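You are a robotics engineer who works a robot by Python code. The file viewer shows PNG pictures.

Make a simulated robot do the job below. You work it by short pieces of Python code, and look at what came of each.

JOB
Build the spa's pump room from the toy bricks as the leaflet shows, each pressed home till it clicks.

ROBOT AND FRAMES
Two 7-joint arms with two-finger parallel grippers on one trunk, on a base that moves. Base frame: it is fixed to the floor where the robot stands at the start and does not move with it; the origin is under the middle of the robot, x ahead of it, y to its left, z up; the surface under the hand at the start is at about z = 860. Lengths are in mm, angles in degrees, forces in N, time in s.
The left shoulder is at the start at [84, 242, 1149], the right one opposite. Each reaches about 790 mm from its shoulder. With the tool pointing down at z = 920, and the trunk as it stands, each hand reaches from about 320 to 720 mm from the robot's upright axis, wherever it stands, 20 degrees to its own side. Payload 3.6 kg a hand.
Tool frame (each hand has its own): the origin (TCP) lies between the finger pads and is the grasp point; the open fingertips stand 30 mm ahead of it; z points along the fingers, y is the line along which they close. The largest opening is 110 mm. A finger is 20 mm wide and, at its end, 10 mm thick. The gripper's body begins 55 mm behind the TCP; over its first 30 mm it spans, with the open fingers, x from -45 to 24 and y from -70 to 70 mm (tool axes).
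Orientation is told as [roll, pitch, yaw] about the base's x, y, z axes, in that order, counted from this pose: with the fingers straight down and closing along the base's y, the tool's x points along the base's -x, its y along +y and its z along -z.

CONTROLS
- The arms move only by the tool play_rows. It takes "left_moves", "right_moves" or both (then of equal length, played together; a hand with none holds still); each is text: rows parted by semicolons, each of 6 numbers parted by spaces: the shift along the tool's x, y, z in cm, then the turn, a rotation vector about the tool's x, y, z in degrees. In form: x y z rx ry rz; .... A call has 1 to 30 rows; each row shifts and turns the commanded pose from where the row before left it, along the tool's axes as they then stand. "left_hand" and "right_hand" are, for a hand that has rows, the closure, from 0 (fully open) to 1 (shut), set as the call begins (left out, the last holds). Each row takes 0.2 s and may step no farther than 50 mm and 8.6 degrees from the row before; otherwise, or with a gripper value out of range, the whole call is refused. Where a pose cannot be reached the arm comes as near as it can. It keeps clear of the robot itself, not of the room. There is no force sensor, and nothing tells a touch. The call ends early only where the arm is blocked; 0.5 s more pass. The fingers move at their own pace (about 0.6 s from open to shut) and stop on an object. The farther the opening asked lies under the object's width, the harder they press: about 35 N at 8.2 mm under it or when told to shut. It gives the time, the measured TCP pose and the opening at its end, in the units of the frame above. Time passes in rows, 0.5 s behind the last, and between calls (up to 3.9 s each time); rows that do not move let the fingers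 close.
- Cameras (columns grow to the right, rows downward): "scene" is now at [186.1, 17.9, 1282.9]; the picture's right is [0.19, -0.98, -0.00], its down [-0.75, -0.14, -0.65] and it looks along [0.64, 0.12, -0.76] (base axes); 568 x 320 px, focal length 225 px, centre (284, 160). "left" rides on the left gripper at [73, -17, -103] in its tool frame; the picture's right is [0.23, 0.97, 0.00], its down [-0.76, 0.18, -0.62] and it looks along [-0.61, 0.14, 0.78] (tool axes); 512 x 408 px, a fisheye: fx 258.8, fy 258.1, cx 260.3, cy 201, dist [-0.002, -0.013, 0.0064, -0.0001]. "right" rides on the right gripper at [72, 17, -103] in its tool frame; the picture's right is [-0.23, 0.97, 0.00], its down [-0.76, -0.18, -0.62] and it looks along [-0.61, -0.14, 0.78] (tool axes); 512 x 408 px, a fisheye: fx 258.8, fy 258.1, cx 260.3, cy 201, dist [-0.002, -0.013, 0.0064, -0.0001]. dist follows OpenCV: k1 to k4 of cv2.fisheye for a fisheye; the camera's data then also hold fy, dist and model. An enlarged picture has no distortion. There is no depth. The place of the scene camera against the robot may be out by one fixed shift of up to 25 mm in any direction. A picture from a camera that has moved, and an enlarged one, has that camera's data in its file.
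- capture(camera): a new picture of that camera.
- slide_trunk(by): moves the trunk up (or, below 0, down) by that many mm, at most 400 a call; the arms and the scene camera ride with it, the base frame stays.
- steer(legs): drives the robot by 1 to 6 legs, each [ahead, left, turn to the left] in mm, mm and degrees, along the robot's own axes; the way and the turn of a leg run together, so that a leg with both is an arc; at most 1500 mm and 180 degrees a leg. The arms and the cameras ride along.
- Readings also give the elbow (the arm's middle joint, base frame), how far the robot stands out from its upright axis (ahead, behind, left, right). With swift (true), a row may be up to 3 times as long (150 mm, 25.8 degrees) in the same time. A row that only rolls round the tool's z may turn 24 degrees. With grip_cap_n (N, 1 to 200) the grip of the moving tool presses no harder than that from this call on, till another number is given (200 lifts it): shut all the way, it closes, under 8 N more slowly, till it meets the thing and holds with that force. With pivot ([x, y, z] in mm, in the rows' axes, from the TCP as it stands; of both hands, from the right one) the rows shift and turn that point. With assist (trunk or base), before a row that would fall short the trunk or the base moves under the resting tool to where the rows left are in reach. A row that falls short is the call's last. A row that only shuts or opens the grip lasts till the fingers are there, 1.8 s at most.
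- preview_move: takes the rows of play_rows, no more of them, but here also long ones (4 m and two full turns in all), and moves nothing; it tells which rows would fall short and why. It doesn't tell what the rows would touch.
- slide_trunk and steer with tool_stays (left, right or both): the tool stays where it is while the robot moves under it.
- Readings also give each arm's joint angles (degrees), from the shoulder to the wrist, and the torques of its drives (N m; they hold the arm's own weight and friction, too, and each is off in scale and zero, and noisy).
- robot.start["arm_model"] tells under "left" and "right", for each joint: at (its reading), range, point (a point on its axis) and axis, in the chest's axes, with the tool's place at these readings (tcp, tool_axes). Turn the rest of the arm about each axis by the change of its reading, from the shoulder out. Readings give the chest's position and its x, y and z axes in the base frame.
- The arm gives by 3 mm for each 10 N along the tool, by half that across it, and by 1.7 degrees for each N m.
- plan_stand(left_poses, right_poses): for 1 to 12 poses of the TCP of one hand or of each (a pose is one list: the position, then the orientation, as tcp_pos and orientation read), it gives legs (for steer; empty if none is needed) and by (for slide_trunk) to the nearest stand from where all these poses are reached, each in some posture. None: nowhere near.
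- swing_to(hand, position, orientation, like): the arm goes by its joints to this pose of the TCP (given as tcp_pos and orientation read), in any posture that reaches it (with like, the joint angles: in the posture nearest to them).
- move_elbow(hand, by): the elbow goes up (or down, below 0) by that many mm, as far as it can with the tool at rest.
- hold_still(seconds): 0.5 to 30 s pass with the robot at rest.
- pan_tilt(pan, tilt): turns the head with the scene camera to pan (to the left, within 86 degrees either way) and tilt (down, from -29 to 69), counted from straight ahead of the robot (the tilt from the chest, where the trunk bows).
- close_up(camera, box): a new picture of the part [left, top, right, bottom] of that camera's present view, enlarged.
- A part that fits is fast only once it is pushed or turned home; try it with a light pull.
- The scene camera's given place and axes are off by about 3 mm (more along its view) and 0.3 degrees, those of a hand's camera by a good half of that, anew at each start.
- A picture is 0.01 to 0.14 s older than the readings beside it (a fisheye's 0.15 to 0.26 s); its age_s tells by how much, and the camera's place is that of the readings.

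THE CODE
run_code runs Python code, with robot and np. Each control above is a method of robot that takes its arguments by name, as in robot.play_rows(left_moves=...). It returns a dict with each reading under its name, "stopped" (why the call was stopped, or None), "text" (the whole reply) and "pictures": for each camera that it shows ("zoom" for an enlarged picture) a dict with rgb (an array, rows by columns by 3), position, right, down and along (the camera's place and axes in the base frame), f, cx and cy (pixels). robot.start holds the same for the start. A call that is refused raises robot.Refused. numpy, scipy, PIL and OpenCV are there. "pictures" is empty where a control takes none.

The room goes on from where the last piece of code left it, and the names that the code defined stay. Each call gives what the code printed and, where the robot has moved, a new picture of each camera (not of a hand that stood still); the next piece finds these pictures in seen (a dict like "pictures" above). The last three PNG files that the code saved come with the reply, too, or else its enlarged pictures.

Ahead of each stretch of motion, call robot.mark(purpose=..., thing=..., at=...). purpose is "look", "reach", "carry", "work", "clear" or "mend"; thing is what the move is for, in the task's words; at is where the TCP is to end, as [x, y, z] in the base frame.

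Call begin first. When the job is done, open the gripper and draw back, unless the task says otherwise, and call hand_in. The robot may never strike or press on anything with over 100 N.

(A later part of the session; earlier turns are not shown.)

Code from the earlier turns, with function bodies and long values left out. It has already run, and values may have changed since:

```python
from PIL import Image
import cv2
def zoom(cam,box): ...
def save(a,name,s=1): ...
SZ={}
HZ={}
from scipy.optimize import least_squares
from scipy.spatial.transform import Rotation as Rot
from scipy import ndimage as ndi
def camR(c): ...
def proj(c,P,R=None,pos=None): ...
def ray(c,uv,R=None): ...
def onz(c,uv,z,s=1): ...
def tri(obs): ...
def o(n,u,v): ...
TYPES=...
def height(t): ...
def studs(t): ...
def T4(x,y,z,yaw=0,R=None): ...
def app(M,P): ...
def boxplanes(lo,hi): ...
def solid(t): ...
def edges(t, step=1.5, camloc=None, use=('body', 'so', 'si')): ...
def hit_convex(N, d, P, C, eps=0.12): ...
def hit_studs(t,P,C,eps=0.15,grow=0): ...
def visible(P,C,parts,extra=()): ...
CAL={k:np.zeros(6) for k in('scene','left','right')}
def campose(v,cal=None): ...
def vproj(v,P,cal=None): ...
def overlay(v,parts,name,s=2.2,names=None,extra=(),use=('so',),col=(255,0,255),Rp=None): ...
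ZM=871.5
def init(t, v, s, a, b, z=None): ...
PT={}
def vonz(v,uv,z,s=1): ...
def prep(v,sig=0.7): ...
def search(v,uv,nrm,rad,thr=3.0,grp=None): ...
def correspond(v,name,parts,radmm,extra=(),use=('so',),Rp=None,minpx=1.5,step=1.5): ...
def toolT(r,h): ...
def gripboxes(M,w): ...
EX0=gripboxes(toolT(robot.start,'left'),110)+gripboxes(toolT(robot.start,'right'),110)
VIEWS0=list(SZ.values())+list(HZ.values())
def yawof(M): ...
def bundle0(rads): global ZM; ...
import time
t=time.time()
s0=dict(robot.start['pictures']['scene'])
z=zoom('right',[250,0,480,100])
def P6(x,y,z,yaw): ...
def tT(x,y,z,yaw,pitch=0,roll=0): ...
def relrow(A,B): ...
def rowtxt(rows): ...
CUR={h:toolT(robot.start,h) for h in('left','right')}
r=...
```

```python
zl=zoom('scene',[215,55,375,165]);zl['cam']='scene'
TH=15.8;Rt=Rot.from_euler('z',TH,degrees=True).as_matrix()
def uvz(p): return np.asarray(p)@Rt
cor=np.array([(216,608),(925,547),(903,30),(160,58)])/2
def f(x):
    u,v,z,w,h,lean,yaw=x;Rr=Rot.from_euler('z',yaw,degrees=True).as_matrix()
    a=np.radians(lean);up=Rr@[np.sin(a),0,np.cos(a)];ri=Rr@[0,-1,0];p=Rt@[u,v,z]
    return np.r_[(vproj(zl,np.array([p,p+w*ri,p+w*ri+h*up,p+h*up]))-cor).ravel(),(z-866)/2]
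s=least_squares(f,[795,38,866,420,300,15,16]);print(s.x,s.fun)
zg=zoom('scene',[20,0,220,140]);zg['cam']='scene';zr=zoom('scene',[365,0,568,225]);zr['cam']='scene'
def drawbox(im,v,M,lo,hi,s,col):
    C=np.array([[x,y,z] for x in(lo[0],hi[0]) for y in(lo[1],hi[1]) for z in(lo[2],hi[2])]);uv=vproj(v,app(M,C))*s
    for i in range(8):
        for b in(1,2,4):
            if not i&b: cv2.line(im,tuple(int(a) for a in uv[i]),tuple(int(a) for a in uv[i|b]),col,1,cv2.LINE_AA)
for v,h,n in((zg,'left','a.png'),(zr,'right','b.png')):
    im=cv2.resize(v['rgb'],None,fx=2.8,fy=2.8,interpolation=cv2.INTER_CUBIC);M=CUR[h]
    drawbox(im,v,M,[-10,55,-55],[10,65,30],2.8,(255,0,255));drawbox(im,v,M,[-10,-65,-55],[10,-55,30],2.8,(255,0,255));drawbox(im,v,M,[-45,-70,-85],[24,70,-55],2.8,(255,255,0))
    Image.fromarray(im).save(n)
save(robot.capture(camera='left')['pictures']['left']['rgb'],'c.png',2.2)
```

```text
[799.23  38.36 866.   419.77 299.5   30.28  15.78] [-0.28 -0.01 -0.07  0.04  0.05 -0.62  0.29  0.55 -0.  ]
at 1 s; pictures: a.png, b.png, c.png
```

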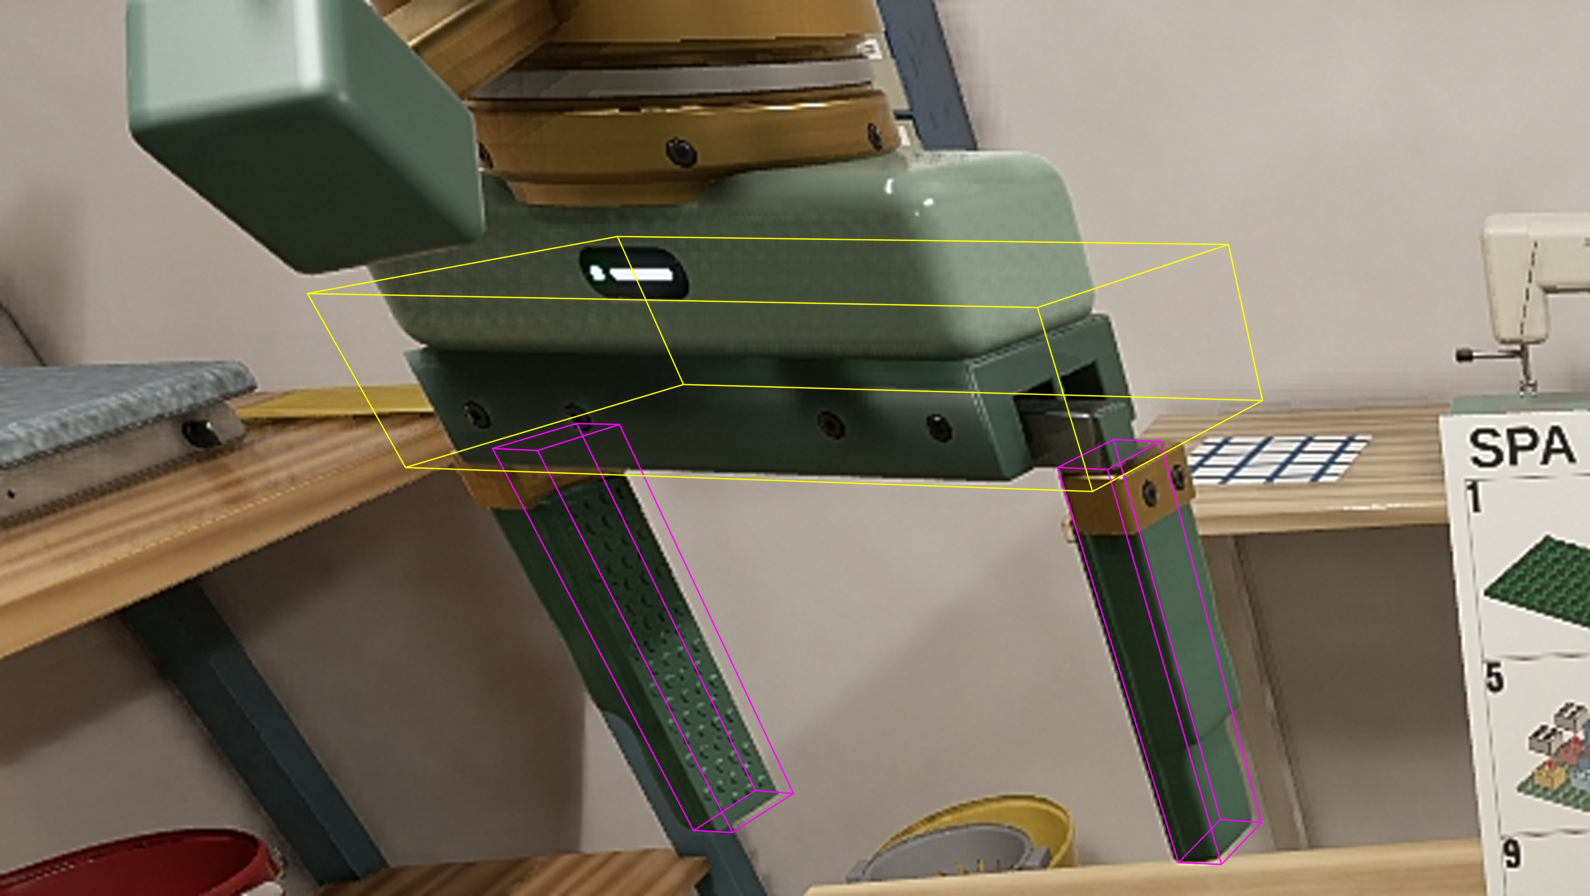

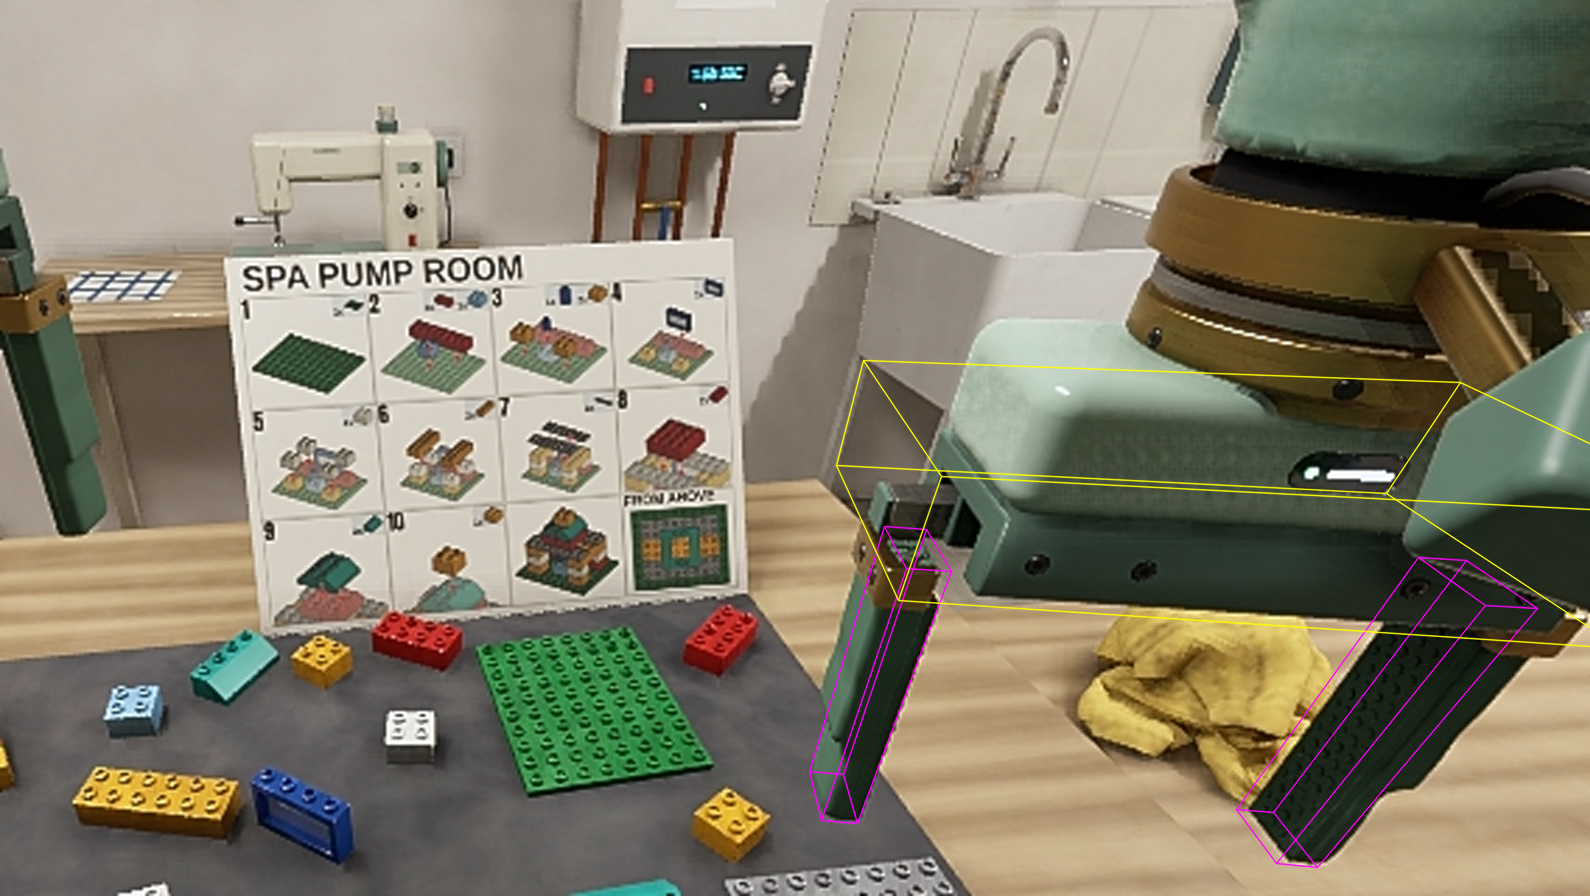

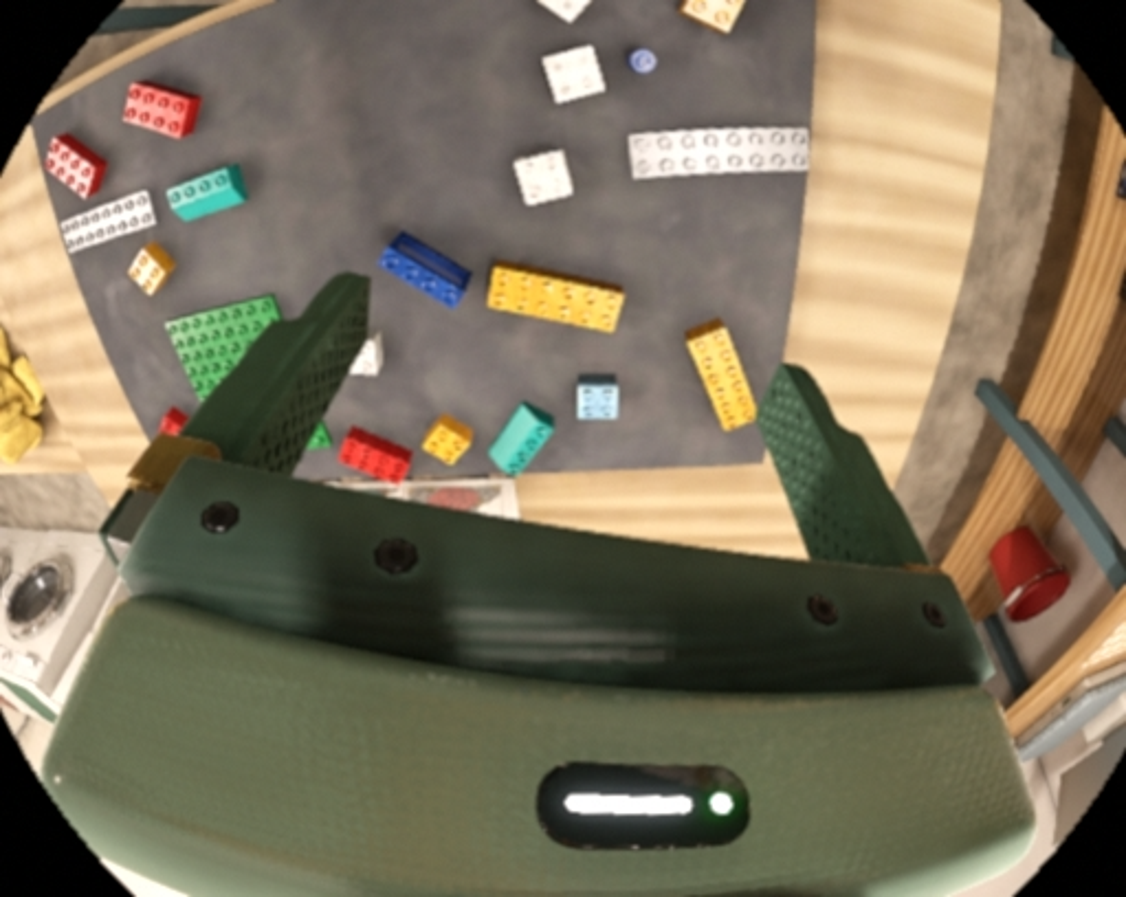

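```python
za=zoom('left',[130,0,400,130]);za['cam']='left';zb=zoom('right',[250,0,480,100]);zb['cam']='right'
for z in(0,60,120,200):
    print('z',z)
    for v,l in((za,[(80,5),(115,70),(175,120),(430,108),(458,50)]),(zb,[(5,427),(70,412),(140,365),(185,310),(203,230)])):
        print([ (np.round(p[:2]).tolist(),round(np.hypot(*p[:2]))) for p in [vonz(v,q,z,1.6) for q in l]])
for z in (0,100,200,400):
    print('cabinet',z,[uvz(vonz(zb,q,z,1.6)).round() for q in[(0,550),(110,485),(300,345),(520,230)]], [uvz(vonz(s0,q,z,2.5)).round() for q in[(715,762),(968,735),(450,795)]])
fl=dict(robot.capture(camera='left')['pictures']['left']);fl['cam']='left'
print('rack post foot',uvz(vonz(fl,(985,385),0,2.2)),uvz(vonz(fl,(1060,45),0,2.2)))
for z in(300,500,700,900,1100): print(z,'rack edge',[uvz(vonz(fl,q,z,2.2)).round() for q in[(1100,110),(1040,330),(945,565)]],[uvz(vonz(s0,q,z,2.5)).round() for q in[(285,175),(120,400)]])
for z in(800,860): print('side table',[uvz(vonz(s0,q,z,2.5)).round() for q in[(1275,570),(1415,730)]])
z=zoom('left',[400,0,512,330]);save(z['rgb'],'a.png',2)
z=zoom('right',[0,0,250,200]);save(z['rgb'],'b.png',2)
```

```text
z 0
[([93.0, -289.0], 304), ([141.0, -246.0], 283), ([169.0, -161.0], 233), ([70.0, 214.0], 225), ([10.0, 239.0], 240)]
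[([168.0, -118.0], 205), ([178.0, 35.0], 181), ([140.0, 195.0], 240), ([84.0, 289.0], 301), ([-8.0, 318.0], 318)]
z 60
[([107.0, -265.0], 285), ([152.0, -224.0], 270), ([179.0, -143.0], 229), ([85.0, 215.0], 231), ([28.0, 239.0], 240)]
[([175.0, -118.0], 211), ([184.0, 27.0], 186), ([149.0, 180.0], 234), ([95.0, 269.0], 285), ([8.0, 297.0], 297)]
z 120
[([121.0, -240.0], 269), ([164.0, -201.0], 259), ([189.0, -124.0], 226), ([100.0, 216.0], 238), ([45.0, 238.0], 243)]
[([182.0, -118.0], 217), ([191.0, 20.0], 192), ([157.0, 165.0], 228), ([106.0, 249.0], 271), ([23.0, 276.0], 277)]
z 200
[([139.0, -208.0], 250), ([179.0, -171.0], 248), ([203.0, -100.0], 226), ([120.0, 216.0], 247), ([69.0, 238.0], 247)]
[([191.0, -119.0], 225), ([200.0, 10.0], 200), ([168.0, 145.0], 222), ([121.0, 223.0], 254), ([44.0, 247.0], 251)]
cabinet 0 [array([ 333., -293.,    0.]), array([348.,  22.,   0.]), array([326., 461.,   0.]), array([371., 841.,   0.])] [array([340., -53.,   0.]), array([ 341., -554.,    0.]), array([332., 446.,   0.])]
cabinet 100 [array([ 328., -286.,  100.]), array([342.,   4., 100.]), array([322., 408., 100.]), array([363., 757., 100.])] [array([327., -51., 100.]), array([ 328., -513.,  100.]), array([319., 408., 100.])]
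cabinet 200 [array([ 322., -278.,  200.]), array([336., -14., 200.]), array([317., 354., 200.]), array([355., 673., 200.])] [array([314., -50., 200.]), array([ 314., -473.,  200.]), array([306., 370., 200.])]
cabinet 400 [array([ 312., -263.,  400.]), array([323., -50., 400.]), array([308., 248., 400.]), array([338., 505., 400.])] [array([287., -47., 400.]), array([ 287., -391.,  400.]), array([281., 295., 400.])]
rack post foot [1270.41 1393.26    0.  ] [ 179.46 1394.25    0.  ]
300 rack edge [array([ 344., 1252.,  300.]), array([ 910., 1222.,  300.]), array([1780., 1276.,  300.])] [array([2161., 1283.,  300.]), array([1124., 1248.,  300.])]
500 rack edge [array([ 362., 1018.,  500.]), array([812., 994., 500.]), array([1503., 1037.,  500.])] [array([1753., 1013.,  500.]), array([928., 985., 500.])]
700 rack edge [array([380., 784., 700.]), array([714., 766., 700.]), array([1225.,  798.,  700.])] [array([1345.,  743.,  700.]), array([733., 722., 700.])]
900 rack edge [array([398., 550., 900.]), array([615., 539., 900.]), array([948., 560., 900.])] [array([937., 472., 900.]), array([537., 459., 900.])]
1100 rack edge [array([ 417.,  316., 1100.]), array([ 517.,  311., 1100.]), array([ 671.,  321., 1100.])] [array([ 529.,  202., 1100.]), array([ 342.,  196., 1100.])]
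side table [array([ 333., -545.,  800.]), array([ 208., -557.,  800.])]
side table [array([ 312., -481.,  860.]), array([ 203., -492.,  860.])]
at 1 s; pictures: a.png, b.png
```

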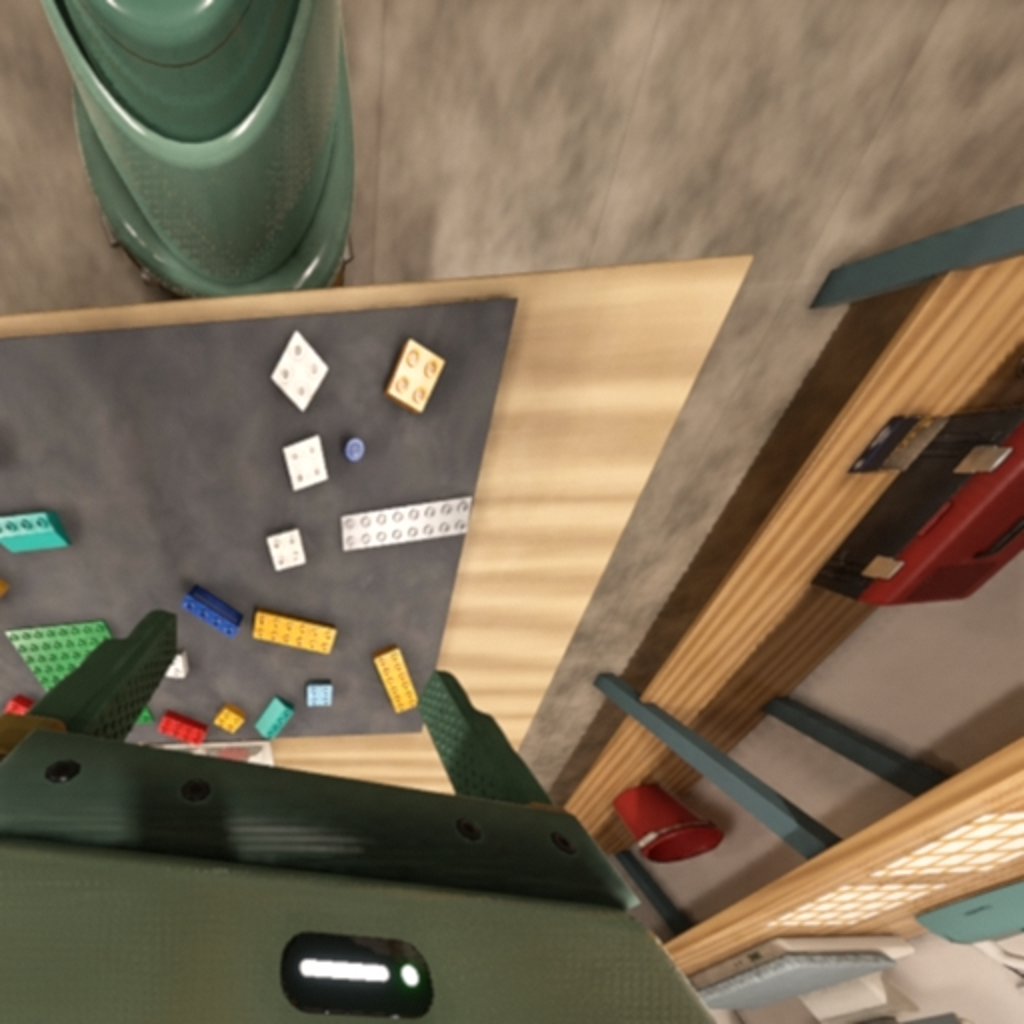

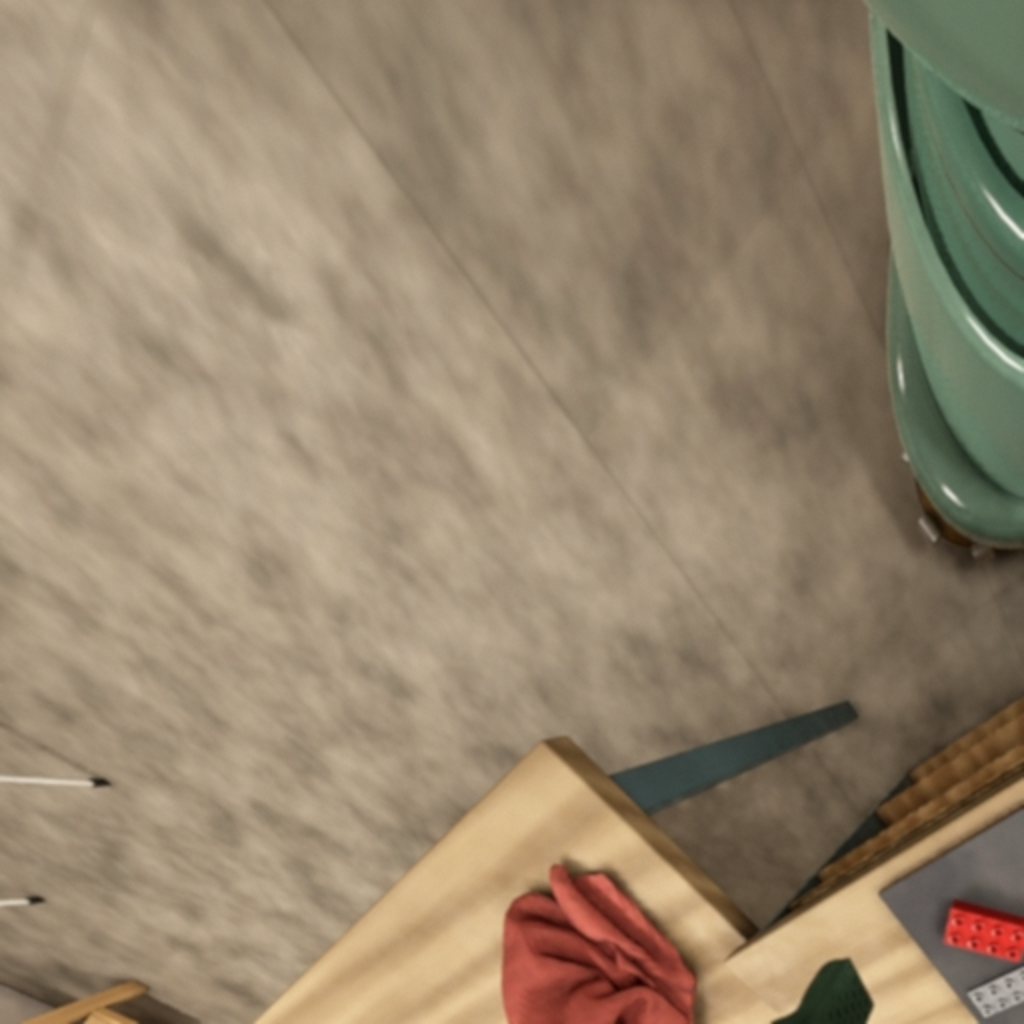

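```python
AM=robot.start['arm_model']
def fk(h,q):
    m=AM[h];M=np.eye(4);pts=[];axs=[]
    for k in range(7):
        p=np.array(m['point'][k]);a=np.array(m['axis'][k]);a=a/np.linalg.norm(a)
        pts.append(app(M,p)[0]);axs.append(M[:3,:3]@a)
        R=Rot.from_rotvec(a*np.radians(q[k]-m['at'][k])).as_matrix();D=np.eye(4);D[:3,:3]=R;D[:3,3]=p-R@p;M=M@D
    E=np.eye(4);u,s,vt=np.linalg.svd(np.array(m['tool_axes']).T);E[:3,:3]=u@vt;E[:3,3]=m['tcp']
    return M@E,np.array(pts),np.array(axs)
def chestT(r): return T4(*r['chest position'],R=np.array(r['chest axes']).T)
CH0=chestT(robot.start)
def ik(h,Tg,q0,elbz=None,n=60):
    q=np.array(q0,float)
    for _ in range(n):
        M,p,a=fk(h,q);e=np.r_[Tg[:3,3]-M[:3,3],Rot.from_matrix(Tg[:3,:3]@M[:3,:3].T).as_rotvec()*200]
        J=np.r_[np.cross(a,M[:3,3]-p).T,a.T*200]
        if elbz is not None:
            Je=np.zeros(7);Je[:3]=np.cross(a[:3],p[3]-p[:3])@elbz[0];J=np.r_[J,[Je*0.3]];e=np.r_[e,0.3*(elbz[1]-p[3]@elbz[0])]
        dq=J.T@np.linalg.solve(J@J.T+25*np.eye(len(J)),e);m=np.abs(dq).max()
        q+=np.degrees(dq*min(1,0.3/max(m,1e-9)))
        if m<1e-4: break
    return q,np.linalg.norm(e[:6])
up=CH0[:3,:3].T@[0,0,1]
q0=AM['right']['at']
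for (x,y) in[(300,-80),(400,-300),(580,-300),(560,-100),(500,100),(330,60),(450,-550)]:
    for ez in(-100,0,100):
        out=[]
        for qq in(q0,[70,30,-60,70,30,-100,0]):
            q,e=ik('right',np.linalg.inv(CH0)@tT(x,y,914,-17),qq,(up,ez));out.append((np.round(q).astype(int).tolist(),round(e)))
        print((x,y),ez,out)
```

```text
(300, -80) -100 [([80, 27, -82, 137, -149, 127, -101], 0), ([80, 27, -82, 137, 122, -127, 170], 0)]
(300, -80) 0 [([102, 26, -102, 137, -127, 97, -81], 0), ([102, 26, -102, 137, 112, -97, 158], 0)]
(300, -80) 100 [([123, 19, -120, 137, -110, 70, -69], 0), ([123, 19, -120, 137, 108, -70, 149], 0)]
(400, -300) -100 [([56, 64, -47, 126, -149, 127, -154], 0), ([56, 64, -47, 126, 121, -127, 116], 0)]
(400, -300) 0 [([105, 69, -104, 126, -124, 97, -135], 0), ([105, 69, -104, 126, 115, -97, 104], 0)]
(400, -300) 100 [([141, 56, -150, 126, -104, 69, -125], 0), ([141, 56, -150, 126, 114, -69, 93], 0)]
(580, -300) -100 [([75, 39, -55, 79, -160, 129, -179], 0), ([75, 39, -55, 79, 113, -129, 94], 0)]
(580, -300) 0 [([103, 44, -102, 79, -115, 96, -157], 0), ([103, 44, -102, 79, 123, -96, 81], 0)]
(580, -300) 100 [([127, 29, -149, 79, -69, 65, -156], 0), ([127, 29, -149, 79, 146, -65, 59], 0)]
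(560, -100) -100 [([80, 18, -66, 80, -159, 129, -155], 0), ([80, 18, -66, 80, 113, -129, 118], 0)]
(560, -100) 0 [([102, 21, -101, 80, -116, 96, -134], 0), ([102, 21, -101, 80, 122, -96, 104], 0)]
(560, -100) 100 [([124, 9, -138, 80, -70, 65, -132], 0), ([124, 9, -138, 80, 145, -65, 83], 0)]
(500, 100) -100 [([79, -12, -67, 64, -168, 130, -142], 0), ([79, -12, -67, 64, 106, -130, 132], 0)]
(500, 100) 0 [([102, -10, -102, 64, -112, 95, -119], 0), ([102, -10, -102, 64, 126, -95, 118], 0)]
(500, 100) 100 [([128, -27, -147, 64, -39, 63, -129], 0), ([128, -27, -147, 64, 175, -63, 85], 0)]
(330, 60) -100 [([82, 1, -83, 110, -151, 128, -102], 0), ([82, 1, -83, 110, 120, -128, 169], 0)]
(330, 60) 0 [([102, 1, -100, 110, -121, 97, -83], 0), ([102, 1, -100, 110, 117, -97, 156], 0)]
(330, 60) 100 [([122, -6, -115, 110, -95, 68, -75], 0), ([122, -6, -116, 110, 122, -68, 142], 0)]
(450, -550) -100 [([38, 68, -14, 86, -157, 128, -208], 0), ([38, 68, -14, 86, 115, -128, 64], 0)]
(450, -550) 0 [([110, 80, -109, 86, -117, 96, -187], 0), ([110, 80, -109, 86, 121, -96, 51], 0)]
(450, -550) 100 [([152, 60, -177, 86, -77, 66, -184], 0), ([152, 60, -177, 86, 139, -66, 32], 0)]
at 1 s; pictures: none, as the robot has not moved
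```

```python
# redo the grey plate that sat in a false minimum
A=vonz(HZ['r1'],(538,648),ZM+6.4,2.2);B=vonz(HZ['r1'],(195,798),ZM+6.4,2.2);e=(B-A)/np.linalg.norm(B-A);c=(A+B)/2-16*np.array([-e[1],e[0],0]);PT['gr_r']['T']=T4(c[0],c[1],ZM,np.degrees(np.arctan2(e[1],e[0])));print(c,yawof(PT['gr_r']['T']))
H=19.2
# name, place (x,y,z above plate top, yaw) in plate frame, closing axis of part ('x' long/'y' short), tip height above part bottom
PLAN=[('red_n1',(32,-32,0,0),'y',6.5),('red_n2',(-32,-32,0,0),'y',6.5),('lblue',(0,16,0,90),'y',6.5),
('rnd',(8,8,H,0),'y',6.5),('yel_r',(48,32,0,0),'y',6.5),('yel_n',(-48,32,0,0),'y',6.5),
('win',(0,-40,H,0),'y',6.5),
('wh_f',(48,-32,H,0),'y',6.5),('wh_1',(48,32,H,0),'y',6.5),('wh_2',(-48,-32,H,0),'y',6.5),('wh_3',(-48,32,H,0),'y',6.5),
('y6_l',(48,0,2*H,90),'y',6.5),('y6_m',(-48,0,2*H,90),'y',6.5),
('gr_r',(0,-32,3*H,0),'y',1),('gr_l',(0,32,3*H,0),'y',1),
('red_fr',(16,0,3*H+6.4,90),'x',6.5),('red_fl',(-16,0,3*H+6.4,90),'x',6.5),
('teal_r',(16,0,4*H+6.4,90),'x',3),('teal_l',(-16,0,4*H+6.4,-90),'x',3),('yel_f',(0,0,5*H+6.4,0),'y',6.5)]
def wrap(a): return (a+180)%360-180
def rectpts(M,lo,hi,st=2):
    xs=np.linspace(lo[0],hi[0],int((hi[0]-lo[0])/st)+2);ys=np.linspace(lo[1],hi[1],int((hi[1]-lo[1])/st)+2)
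    return app(M,np.array([[x,y,0] for x in xs for y in ys]))
def clear2d(name,psi,w,gone):
    p=PT[name]['T'];M=T4(p[0,3],p[1,3],0,psi);F=np.r_[rectpts(M,[-10,w/2],[10,w/2+11]),rectpts(M,[-10,-w/2-11],[10,-w/2])];best=(999,'')
    for n,o_ in PT.items():
        if n==name or n in gone: continue
        nx,ny,_=TYPES[o_['t']];L=app(np.linalg.inv(o_['T']),F);d=np.hypot(np.maximum(abs(L[:,0])-nx*8,0),np.maximum(abs(L[:,1])-ny*8,0)).min();best=min(best,(round(d),n))
    return best
ST=T4(*(Rt@[48,114,0]),35.8);CHs=ST@CH0;upc=CHs[:3,:3].T@[0,0,1]
def jq(x,y,z,psi,ez=0,CH=None):
    CH=CHs if CH is None else CH
    sh=app(CH,[19.3,-241.8,0.2])[0];az=np.degrees(np.arctan2(y-sh[1],x-sh[0]))
    q,e=ik('right',np.linalg.inv(CH)@tT(x,y,z,az),[100,40,-100,80,120,-96,70],(CH[:3,:3].T@[0,0,1],ez));q[6]-=psi-az
    return np.round(q).astype(int).tolist(),round(e)
gone=[]
for n,pl,ax,tip in PLAN:
    p=PT[n];nx,ny,_=TYPES[p['t']];w=(ny if ax=='y' else nx)*16
    base=yawof(p['T'])+(0 if ax=='y' else 90);per=90 if nx==ny else 180
    opts=[a for a in [wrap(base)+k*per for k in range(-4,5)] if -75<a<150]
    x,y=p['T'][:2,3];D=PT['base']['T']@T4(pl[0],pl[1],6.4+pl[2],pl[3])
    print(n,[(round(a),clear2d(n,a,w+16,gone),jq(x,y,ZM+30+tip,a)[0][6]) for a in opts],jq(x,y,ZM+30+tip,0),'| place',jq(*D[:2,3],D[2,3]+30+tip+15,19))
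    gone.append(n)
```

```text
[ 543.25 -161.08  877.62] -74.78589945777736
red_n1 [(75, (33, 'teal_r'), 20)] ([96, 117, -101, 147, 108, -96, 95], 0) | place ([105, 72, -102, 75, 124, -100, 50], 0)
red_n2 [(61, (15, 'gr_r'), 5)] ([98, 128, -100, 128, 113, -96, 66], 0) | place ([112, 84, -108, 94, 122, -100, 58], 0)
lblue [(14, (15, 'teal_l'), 88), (104, (26, 'teal_l'), -2)] ([102, 29, -104, 68, 125, -94, 102], 0) | place ([105, 75, -101, 90, 122, -100, 63], 0)
rnd [(0, (0, 'wh_2'), 159), (90, (8, 'wh_2'), 69)] ([102, 30, -102, 124, 114, -95, 159], 0) | place ([104, 74, -96, 87, 124, -106, 63], 0)
yel_r [(-42, (3, 'gr_r'), 120), (48, (12, 'gr_r'), 30), (138, (3, 'gr_r'), -60)] ([93, 102, -93, 116, 115, -95, 78], 0) | place ([103, 65, -100, 76, 124, -100, 58], 0)
yel_n [(-9, (35, 'wh_3'), 177), (81, (55, 'gr_l'), 87)] ([102, 18, -102, 121, 114, -95, 168], 0) | place ([108, 81, -104, 104, 121, -100, 71], 0)
win [(66, (31, 'y6_m'), 53)] ([104, 60, -104, 114, 116, -95, 119], 0) | place ([105, 79, -98, 85, 125, -105, 56], 0)
wh_f [(8, (31, 'base'), 91), (98, (50, 'base'), 1)] ([104, 65, -104, 99, 118, -95, 99], 0) | place ([103, 69, -96, 70, 125, -105, 50], 0)
wh_1 [(-63, (18, 'wh_2'), 202), (27, (24, 'gr_l'), 112), (117, (18, 'wh_2'), 22)] ([103, 45, -103, 120, 115, -95, 139], 0) | place ([103, 66, -95, 76, 125, -105, 61], 0)
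wh_2 [(-60, (0, 'wh_3'), 216), (30, (30, 'wh_3'), 126), (120, (0, 'wh_3'), 36)] ([103, 39, -103, 130, 113, -96, 155], 0) | place ([116, 87, -108, 99, 124, -106, 62], 0)
wh_3 [(-26, (74, 'gr_l'), 195), (64, (87, 'gr_l'), 105)] ([103, 35, -104, 139, 110, -96, 169], 0) | place ([106, 81, -98, 104, 124, -106, 73], 0)
y6_l [(40, (77, 'y6_m'), 63)] ([103, 10, -108, 51, 131, -93, 103], 0) | place ([102, 68, -90, 73, 126, -111, 59], 0)
y6_m [(90, (68, 'gr_l'), 31)] ([103, 42, -102, 99, 118, -95, 121], 0) | place ([106, 84, -94, 102, 127, -111, 70], 0)
gr_r [(-75, (79, 'base'), 144), (105, (79, 'base'), -36)] ([96, 115, -99, 120, 113, -94, 69], 0) | place ([102, 79, -87, 85, 128, -115, 62], 0)
gr_l [(-69, (227, 'teal_l'), 214), (111, (227, 'teal_l'), 34)] ([102, 22, -103, 104, 117, -93, 145], 0) | place ([101, 74, -87, 91, 128, -115, 72], 0)
red_fr [(59, (16, 'base'), -13)] ([107, 69, -113, 53, 130, -93, 46], 0) | place ([100, 73, -84, 84, 129, -119, 67], 0)
red_fl [(-16, (0, 'base'), 92)] ([103, 49, -107, 62, 127, -94, 76], 0) | place ([101, 79, -84, 93, 130, -118, 71], 0)
teal_r [(19, (90, 'base'), 80)] ([89, 99, -92, 133, 111, -95, 99], 0) | place ([99, 73, -80, 83, 132, -124, 70], 0)
teal_l [(70, (30, 'yel_f'), 18)] ([103, 33, -107, 60, 128, -92, 89], 0) | place ([99, 78, -79, 92, 133, -123, 74], 0)
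yel_f [(-26, (88, 'base'), 113), (64, (90, 'base'), 23)] ([103, 43, -105, 67, 125, -94, 87], 0) | place ([98, 75, -73, 87, 136, -131, 77], 0)
at 1 s; pictures: none, as the robot has not moved
```

```python
ST=T4(*(Rt@[22,122,0]),35.8);CHs=ST@CH0
for n in('red_n1','teal_r','wh_3','red_fr','y6_l','red_fl','teal_l'):
    x,y=PT[n]['T'][:2,3];print(n,jq(x,y,908,45),jq(x,y,1000,45))
def tostand(x,y,z,psi):
    p=app(np.linalg.inv(ST),[x,y,z])[0];return P6(*p,psi-35.8)
L=[tostand(*PT[n]['T'][:2,3],908,a) for n,a in dict(red_n1=75,teal_r=19,wh_3=64,red_fr=59,y6_l=40,red_fl=74,teal_l=70,red_n2=151,yel_n=81).items()]+[tostand(750,-25,990,19),tostand(695,-11,1060,19),tostand(740,5,1010,109)]
print(robot.plan_stand(right_poses=L)['text'])
for n,a,w in(('red_fl',74,48),('red_n2',151,80),('red_n2',-29,80),('rnd',110,32),('red_fr',-31,48)): print(n,a,clear2d(n,a,w,[]))
d=ST[:2,3]-[-1.3,1.1];phi=np.radians(35.9);leg=Rot.from_euler('z',-phi/2+np.radians(0.1)).as_matrix()[:2,:2]@d/(np.sin(phi/2)/(phi/2));print(ST[:2,3],leg)
```

```text
red_n1 ([96, 114, -99, 141, 110, -96, 48], 0) ([101, 115, -80, 142, 139, -119, 59], 0)
teal_r ([87, 97, -88, 127, 113, -96, 50], 0) ([102, 97, -83, 128, 136, -120, 62], 0)
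wh_3 ([103, 39, -104, 136, 111, -96, 118], 0) ([100, 40, -80, 137, 138, -120, 129], 0)
red_fr ([107, 60, -124, 35, 143, -92, -10], 0) ([98, 61, -72, 36, 118, -123, 7], 0)
y6_l ([103, 6, -114, 40, 138, -92, 49], 0) ([100, 7, -76, 41, 121, -122, 65], 0)
red_fl ([104, 43, -111, 49, 132, -93, 22], 0) ([100, 44, -78, 49, 124, -122, 37], 0)
teal_l ([103, 28, -110, 48, 133, -93, 36], 0) ([100, 29, -78, 48, 124, -122, 51], 0)
legs: [[150.0, -225.0, 0.0], [0.0, 0.0, 30.0]]
by: 200.0
red_fl 74 (26, 'yel_f')
red_n2 151 (4, 'gr_r')
red_n2 -29 (4, 'gr_r')
rnd 110 (16, 'wh_2')
red_fr -31 (32, 'base')
[-12.05 123.38] [ 27.7  121.67]
at 1 s; pictures: scene
```

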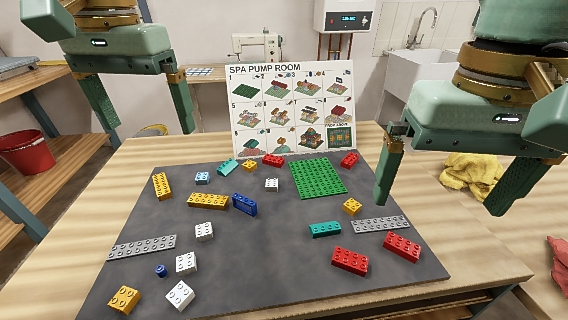

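```python
def teststand(u,v,hd,poses):
    global ST
    ST=T4(*(Rt@[u,v,0]),hd);bad=[]
    for n,(x,y,z,a) in poses.items():
        p=app(np.linalg.inv(ST),[x,y,z])[0];r=robot.plan_stand(right_poses=[P6(*p,a-hd)])
        if r['legs'] is None or len(r['legs']) or r['by']: bad.append((n,np.round(p[:2]).tolist(),r['legs'],r['by']))
    return bad
PO={n:(*PT[n]['T'][:2,3],908,a) for n,a in dict(red_n1=75,teal_r=19,wh_3=64,red_fr=59,y6_l=40,red_fl=74,teal_l=70,red_n2=151,yel_n=81).items()}
PO.update(p1=(750,-25,960,19),p2=(695,-11,1045,19),p3=(740,5,985,109))
t=time.time()
for st in[(22,122,35.8),(48,114,35.8)]: print(st,teststand(*st,PO),time.time()-t)
```

```text
(22, 122, 35.8) [('red_fr', [501.0, -656.0], [[75.0, -75.0, 0.0]], 0.0), ('y6_l', [654.0, -126.0], [[75.0, 0.0, 0.0]], -100.0), ('red_fl', [615.0, -445.0], [[75.0, -75.0, 0.0]], 0.0), ('teal_l', [650.0, -310.0], [[75.0, 0.0, 0.0]], -100.0), ('p1', [531.0, -566.0], [[75.0, -75.0, 0.0]], 0.0), ('p2', [495.0, -523.0], [[75.0, 0.0, 0.0]], 0.0), ('p3', [541.0, -536.0], [[75.0, 0.0, 0.0]], 0.0)] 3.0618059635162354
(48, 114, 35.8) [('red_n1', [225.0, -415.0], [], 100.0), ('red_fr', [479.0, -639.0], [[75.0, -75.0, 0.0]], 0.0), ('y6_l', [633.0, -110.0], [[75.0, 0.0, 0.0]], -100.0), ('red_fl', [593.0, -428.0], [[75.0, 0.0, 0.0]], 0.0), ('teal_l', [629.0, -293.0], [[75.0, 0.0, 0.0]], 0.0), ('p1', [510.0, -550.0], [[75.0, 0.0, 0.0]], 0.0), ('p3', [519.0, -520.0], [[75.0, 0.0, 0.0]], 0.0)] 5.643257141113281
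at 1 s; pictures: scene
```

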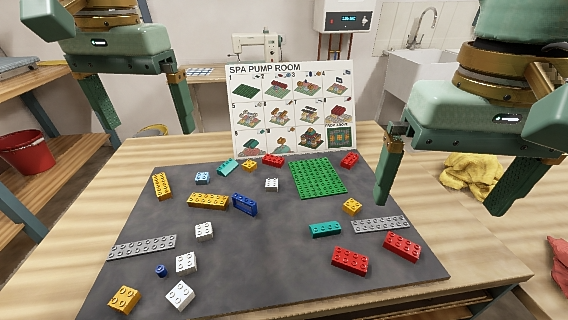

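```python
def prevstand(u,v,hd,poses):
    ST=T4(*(Rt@[u,v,0]),hd)
    for n,(x,y,z,a) in poses.items():
        p=app(np.linalg.inv(ST),[x,y,z])[0];az=np.degrees(np.arctan2(p[1]+242,p[0]-84))
        A=tT(p[0],p[1],z+60,az-90);B=tT(*p,az-90);M=tT(420,-300,1050,-80)
        r=robot.preview_move(right_moves=rowtxt([relrow(CUR['right'],M),relrow(M,A),relrow(A,B)]))
        print(n,p.round(),round(np.hypot(p[0]-84,p[1]+242)),r['text'][:230])
prevstand(28,120,35.8,PO)
```

```text
red_n1 [ 242. -428.  908.] 244 every row is in reach
teal_r [ 328. -432.  908.] 309 every row is in reach
wh_3 [ 330. -128.  908.] 271 every row is in reach
red_fr [ 496. -652.  908.] 581 every row is in reach
y6_l [ 649. -122.  908.] 578 every row is in reach
red_fl [ 610. -441.  908.] 562 every row is in reach
teal_l [ 646. -306.  908.] 565 every row is in reach
red_n2 [ 215. -543.  908.] 328 every row is in reach
yel_n [369. -43. 908.] 347 every row is in reach
p1 [ 526. -562.  960.] 546 every row is in reach
p2 [ 490. -519. 1045.] 491 every row is in reach
p3 [ 536. -532.  985.] 537 every row is in reach
at 1 s; pictures: scene
```

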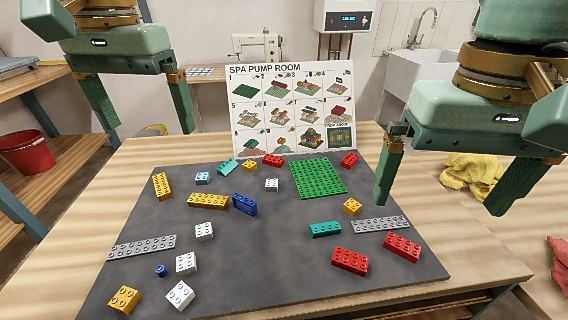

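```python
ST=T4(*(Rt@[26,120,0]),35.8)
d=ST[:2,3]-[-1.3,1.1];phi=np.radians(35.9);leg=Rot.from_euler('z',-phi/2+np.radians(0.1)).as_matrix()[:2,:2]@d/(np.sin(phi/2)/(phi/2));print(ST[:2,3],leg)
robot.mark(purpose="reach",thing="red 2x4 brick",at=[round(float(a),1) for a in app(ST,[387.4,-134.2,1133.9])[0]])
r=robot.steer(legs=[[float(leg[0]),float(leg[1]),35.9]]);print(r['stopped'],r['robot x, y, heading'])
r=robot.pan_tilt(pan=-46,tilt=42);print(r['text'])
```

```text
[ -7.66 122.55] [ 31.69 119.49]
None [-10.4, 117.2, 36.8]
clock: 5.2
left_tcp_pos: [214.4, 588.6, 1170.0]
left_orientation: [0.0, -0.1, 36.8]
left_width: 110.0
left_joint angles: [138.1, 47.8, -100.9, 100.8, 163.8, -128.1, 99.5]
left_joint torques: [18.02, -3.99, 8.52, -3.3, 0.09, -0.09, 0.14]
left_elbow: [-63.2, 647.4, 1287.9]
right_tcp_pos: [385.4, 243.6, 1135.9]
right_orientation: [0.0, 0.1, 36.7]
right_width: 109.8
right_joint angles: [135.0, 37.7, -95.3, 116.0, -95.6, 113.2, -139.5]
right_joint torques: [9.89, -0.83, 4.38, -3.52, -0.07, 0.02, 0.14]
right_elbow: [481.7, -24.5, 1296.1]
trunk travel left (down, up): [-266.0, 497.0]
robot x, y, heading: [-10.3, 117.0, 36.7]
stands out: [511.0, 325.0, 524.0, 472.0]
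chest position: [46.4, 159.4, 1152.5]
chest axes: [[0.7884, 0.5882, -0.1802], [-0.598, 0.8015, 0.0], [0.1444, 0.1078, 0.9836]]
head pan, tilt: [-45.9, 42.0]
at 5 s; pictures: scene, right, left
```

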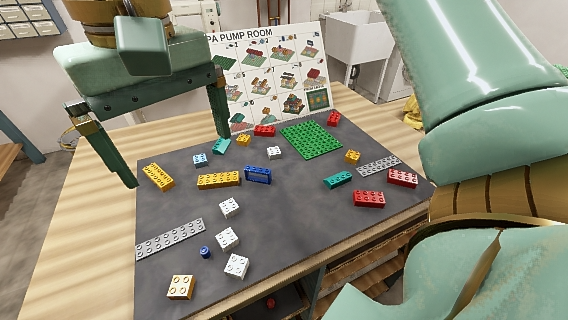

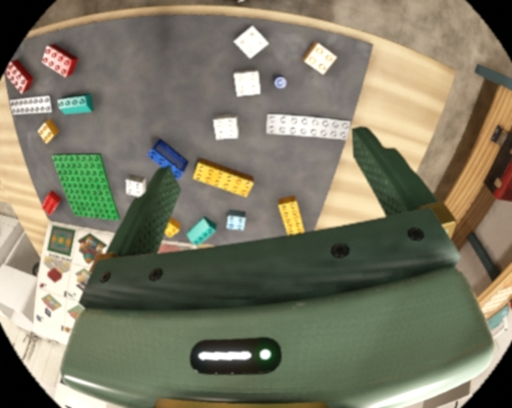

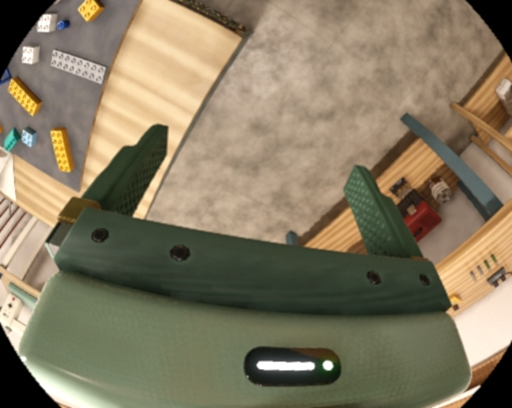

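```python
RD=r
def Z(cam,box):
    z=dict(zoom(cam,box));z['cam']=cam;return z
def fitcam(views,parts,extra,rads=(6,4,2.5,1.2,0.7),Rp=None,names=None,step=2.5,verbose=True):
    R,C=campose(views[0]) if Rp is None else Rp
    for rad in rads:
        Cs=[c for v in views for n in (names or parts) for c in [correspond(v,n,parts,rad,extra,use=('so',) if rad<1.3 else (),Rp=(R,C),step=step)] if c and len(c['w'])>8]
        for c in Cs: c['W']=app(parts[c['name']]['T'],c['P'])
        def un(x): return Rot.from_rotvec(np.radians(x[:3])).as_matrix()@R,C+x[3:]
        def f(x):
            Rp=un(x);r=np.concatenate([((proj(c['v'],c['W'],*Rp)-c['q'])*c['n']).sum(1)*c['w']/c['pxmm'] for c in Cs]);sc=max(0.15,rad*0.3)
            return np.r_[np.sign(r)*sc*np.sqrt(np.log1p((r/sc)**2)),x*0.003]
        s=least_squares(f,np.zeros(6),max_nfev=12);R,C=un(s.x)
    if verbose: print('n',len(s.fun),'rms mm',np.sqrt(np.mean(s.fun**2)).round(3))
    return R,C
def camdiff(v,R,C):
    R0=camR(v);return np.degrees(Rot.from_matrix(R@R0.T).as_rotvec()),R0@(C-v['position']),C-v['position']
CAL['shift']=Rot.from_euler('z',36.8,degrees=True).apply(CAL['shift'])
V1s=[Z('scene',b) for b in([255,105,365,167],[185,120,295,195],[315,145,430,212],[130,190,260,305],[130,135,230,200])]
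V1r=[Z('right',b) for b in([20,110,150,240],[140,90,310,250],[215,20,365,150],[0,35,110,145])]
EX1=gripboxes(toolT(RD,'right'),110)
Rs=fitcam(V1s,PT,EX1);print(camdiff(V1s[0],*Rs))
Rr=fitcam(V1r,PT,EX1);print(camdiff(V1r[0],*Rr));print(CAL)
overlay(V1s[0],PT,'a.png',2.5,Rp=Rs);overlay(V1r[1],PT,'b.png',2,Rp=Rr,extra=EX1);overlay(V1r[0],PT,'c.png',2,Rp=Rr,extra=EX1);
```

```text
n 4678 rms mm 0.202
(array([-0.6 , -0.1 , -0.55]), array([ 7.01, 19.19,  3.3 ]), array([-11.39,  -5.28, -16.45]))
n 5123 rms mm 0.197
(array([ 0.1 , -0.03,  0.07]), array([ 1.16, -1.67, -1.96]), array([-2.77,  0.05,  0.5 ]))
{'scene': array([ 0.06,  0.13, -0.38,  0.  ,  0.  ,  0.  ]), 'left': array([-0.04,  0.15, -0.01,  1.02,  0.5 ,  1.3 ]), 'right': array([-0.1 , -0.07,  0.17, -1.38,  0.06, -0.93]), 'shift': array([ -6.65, -12.53,  -6.76])}
at 5 s; pictures: a.png, b.png, c.png
```

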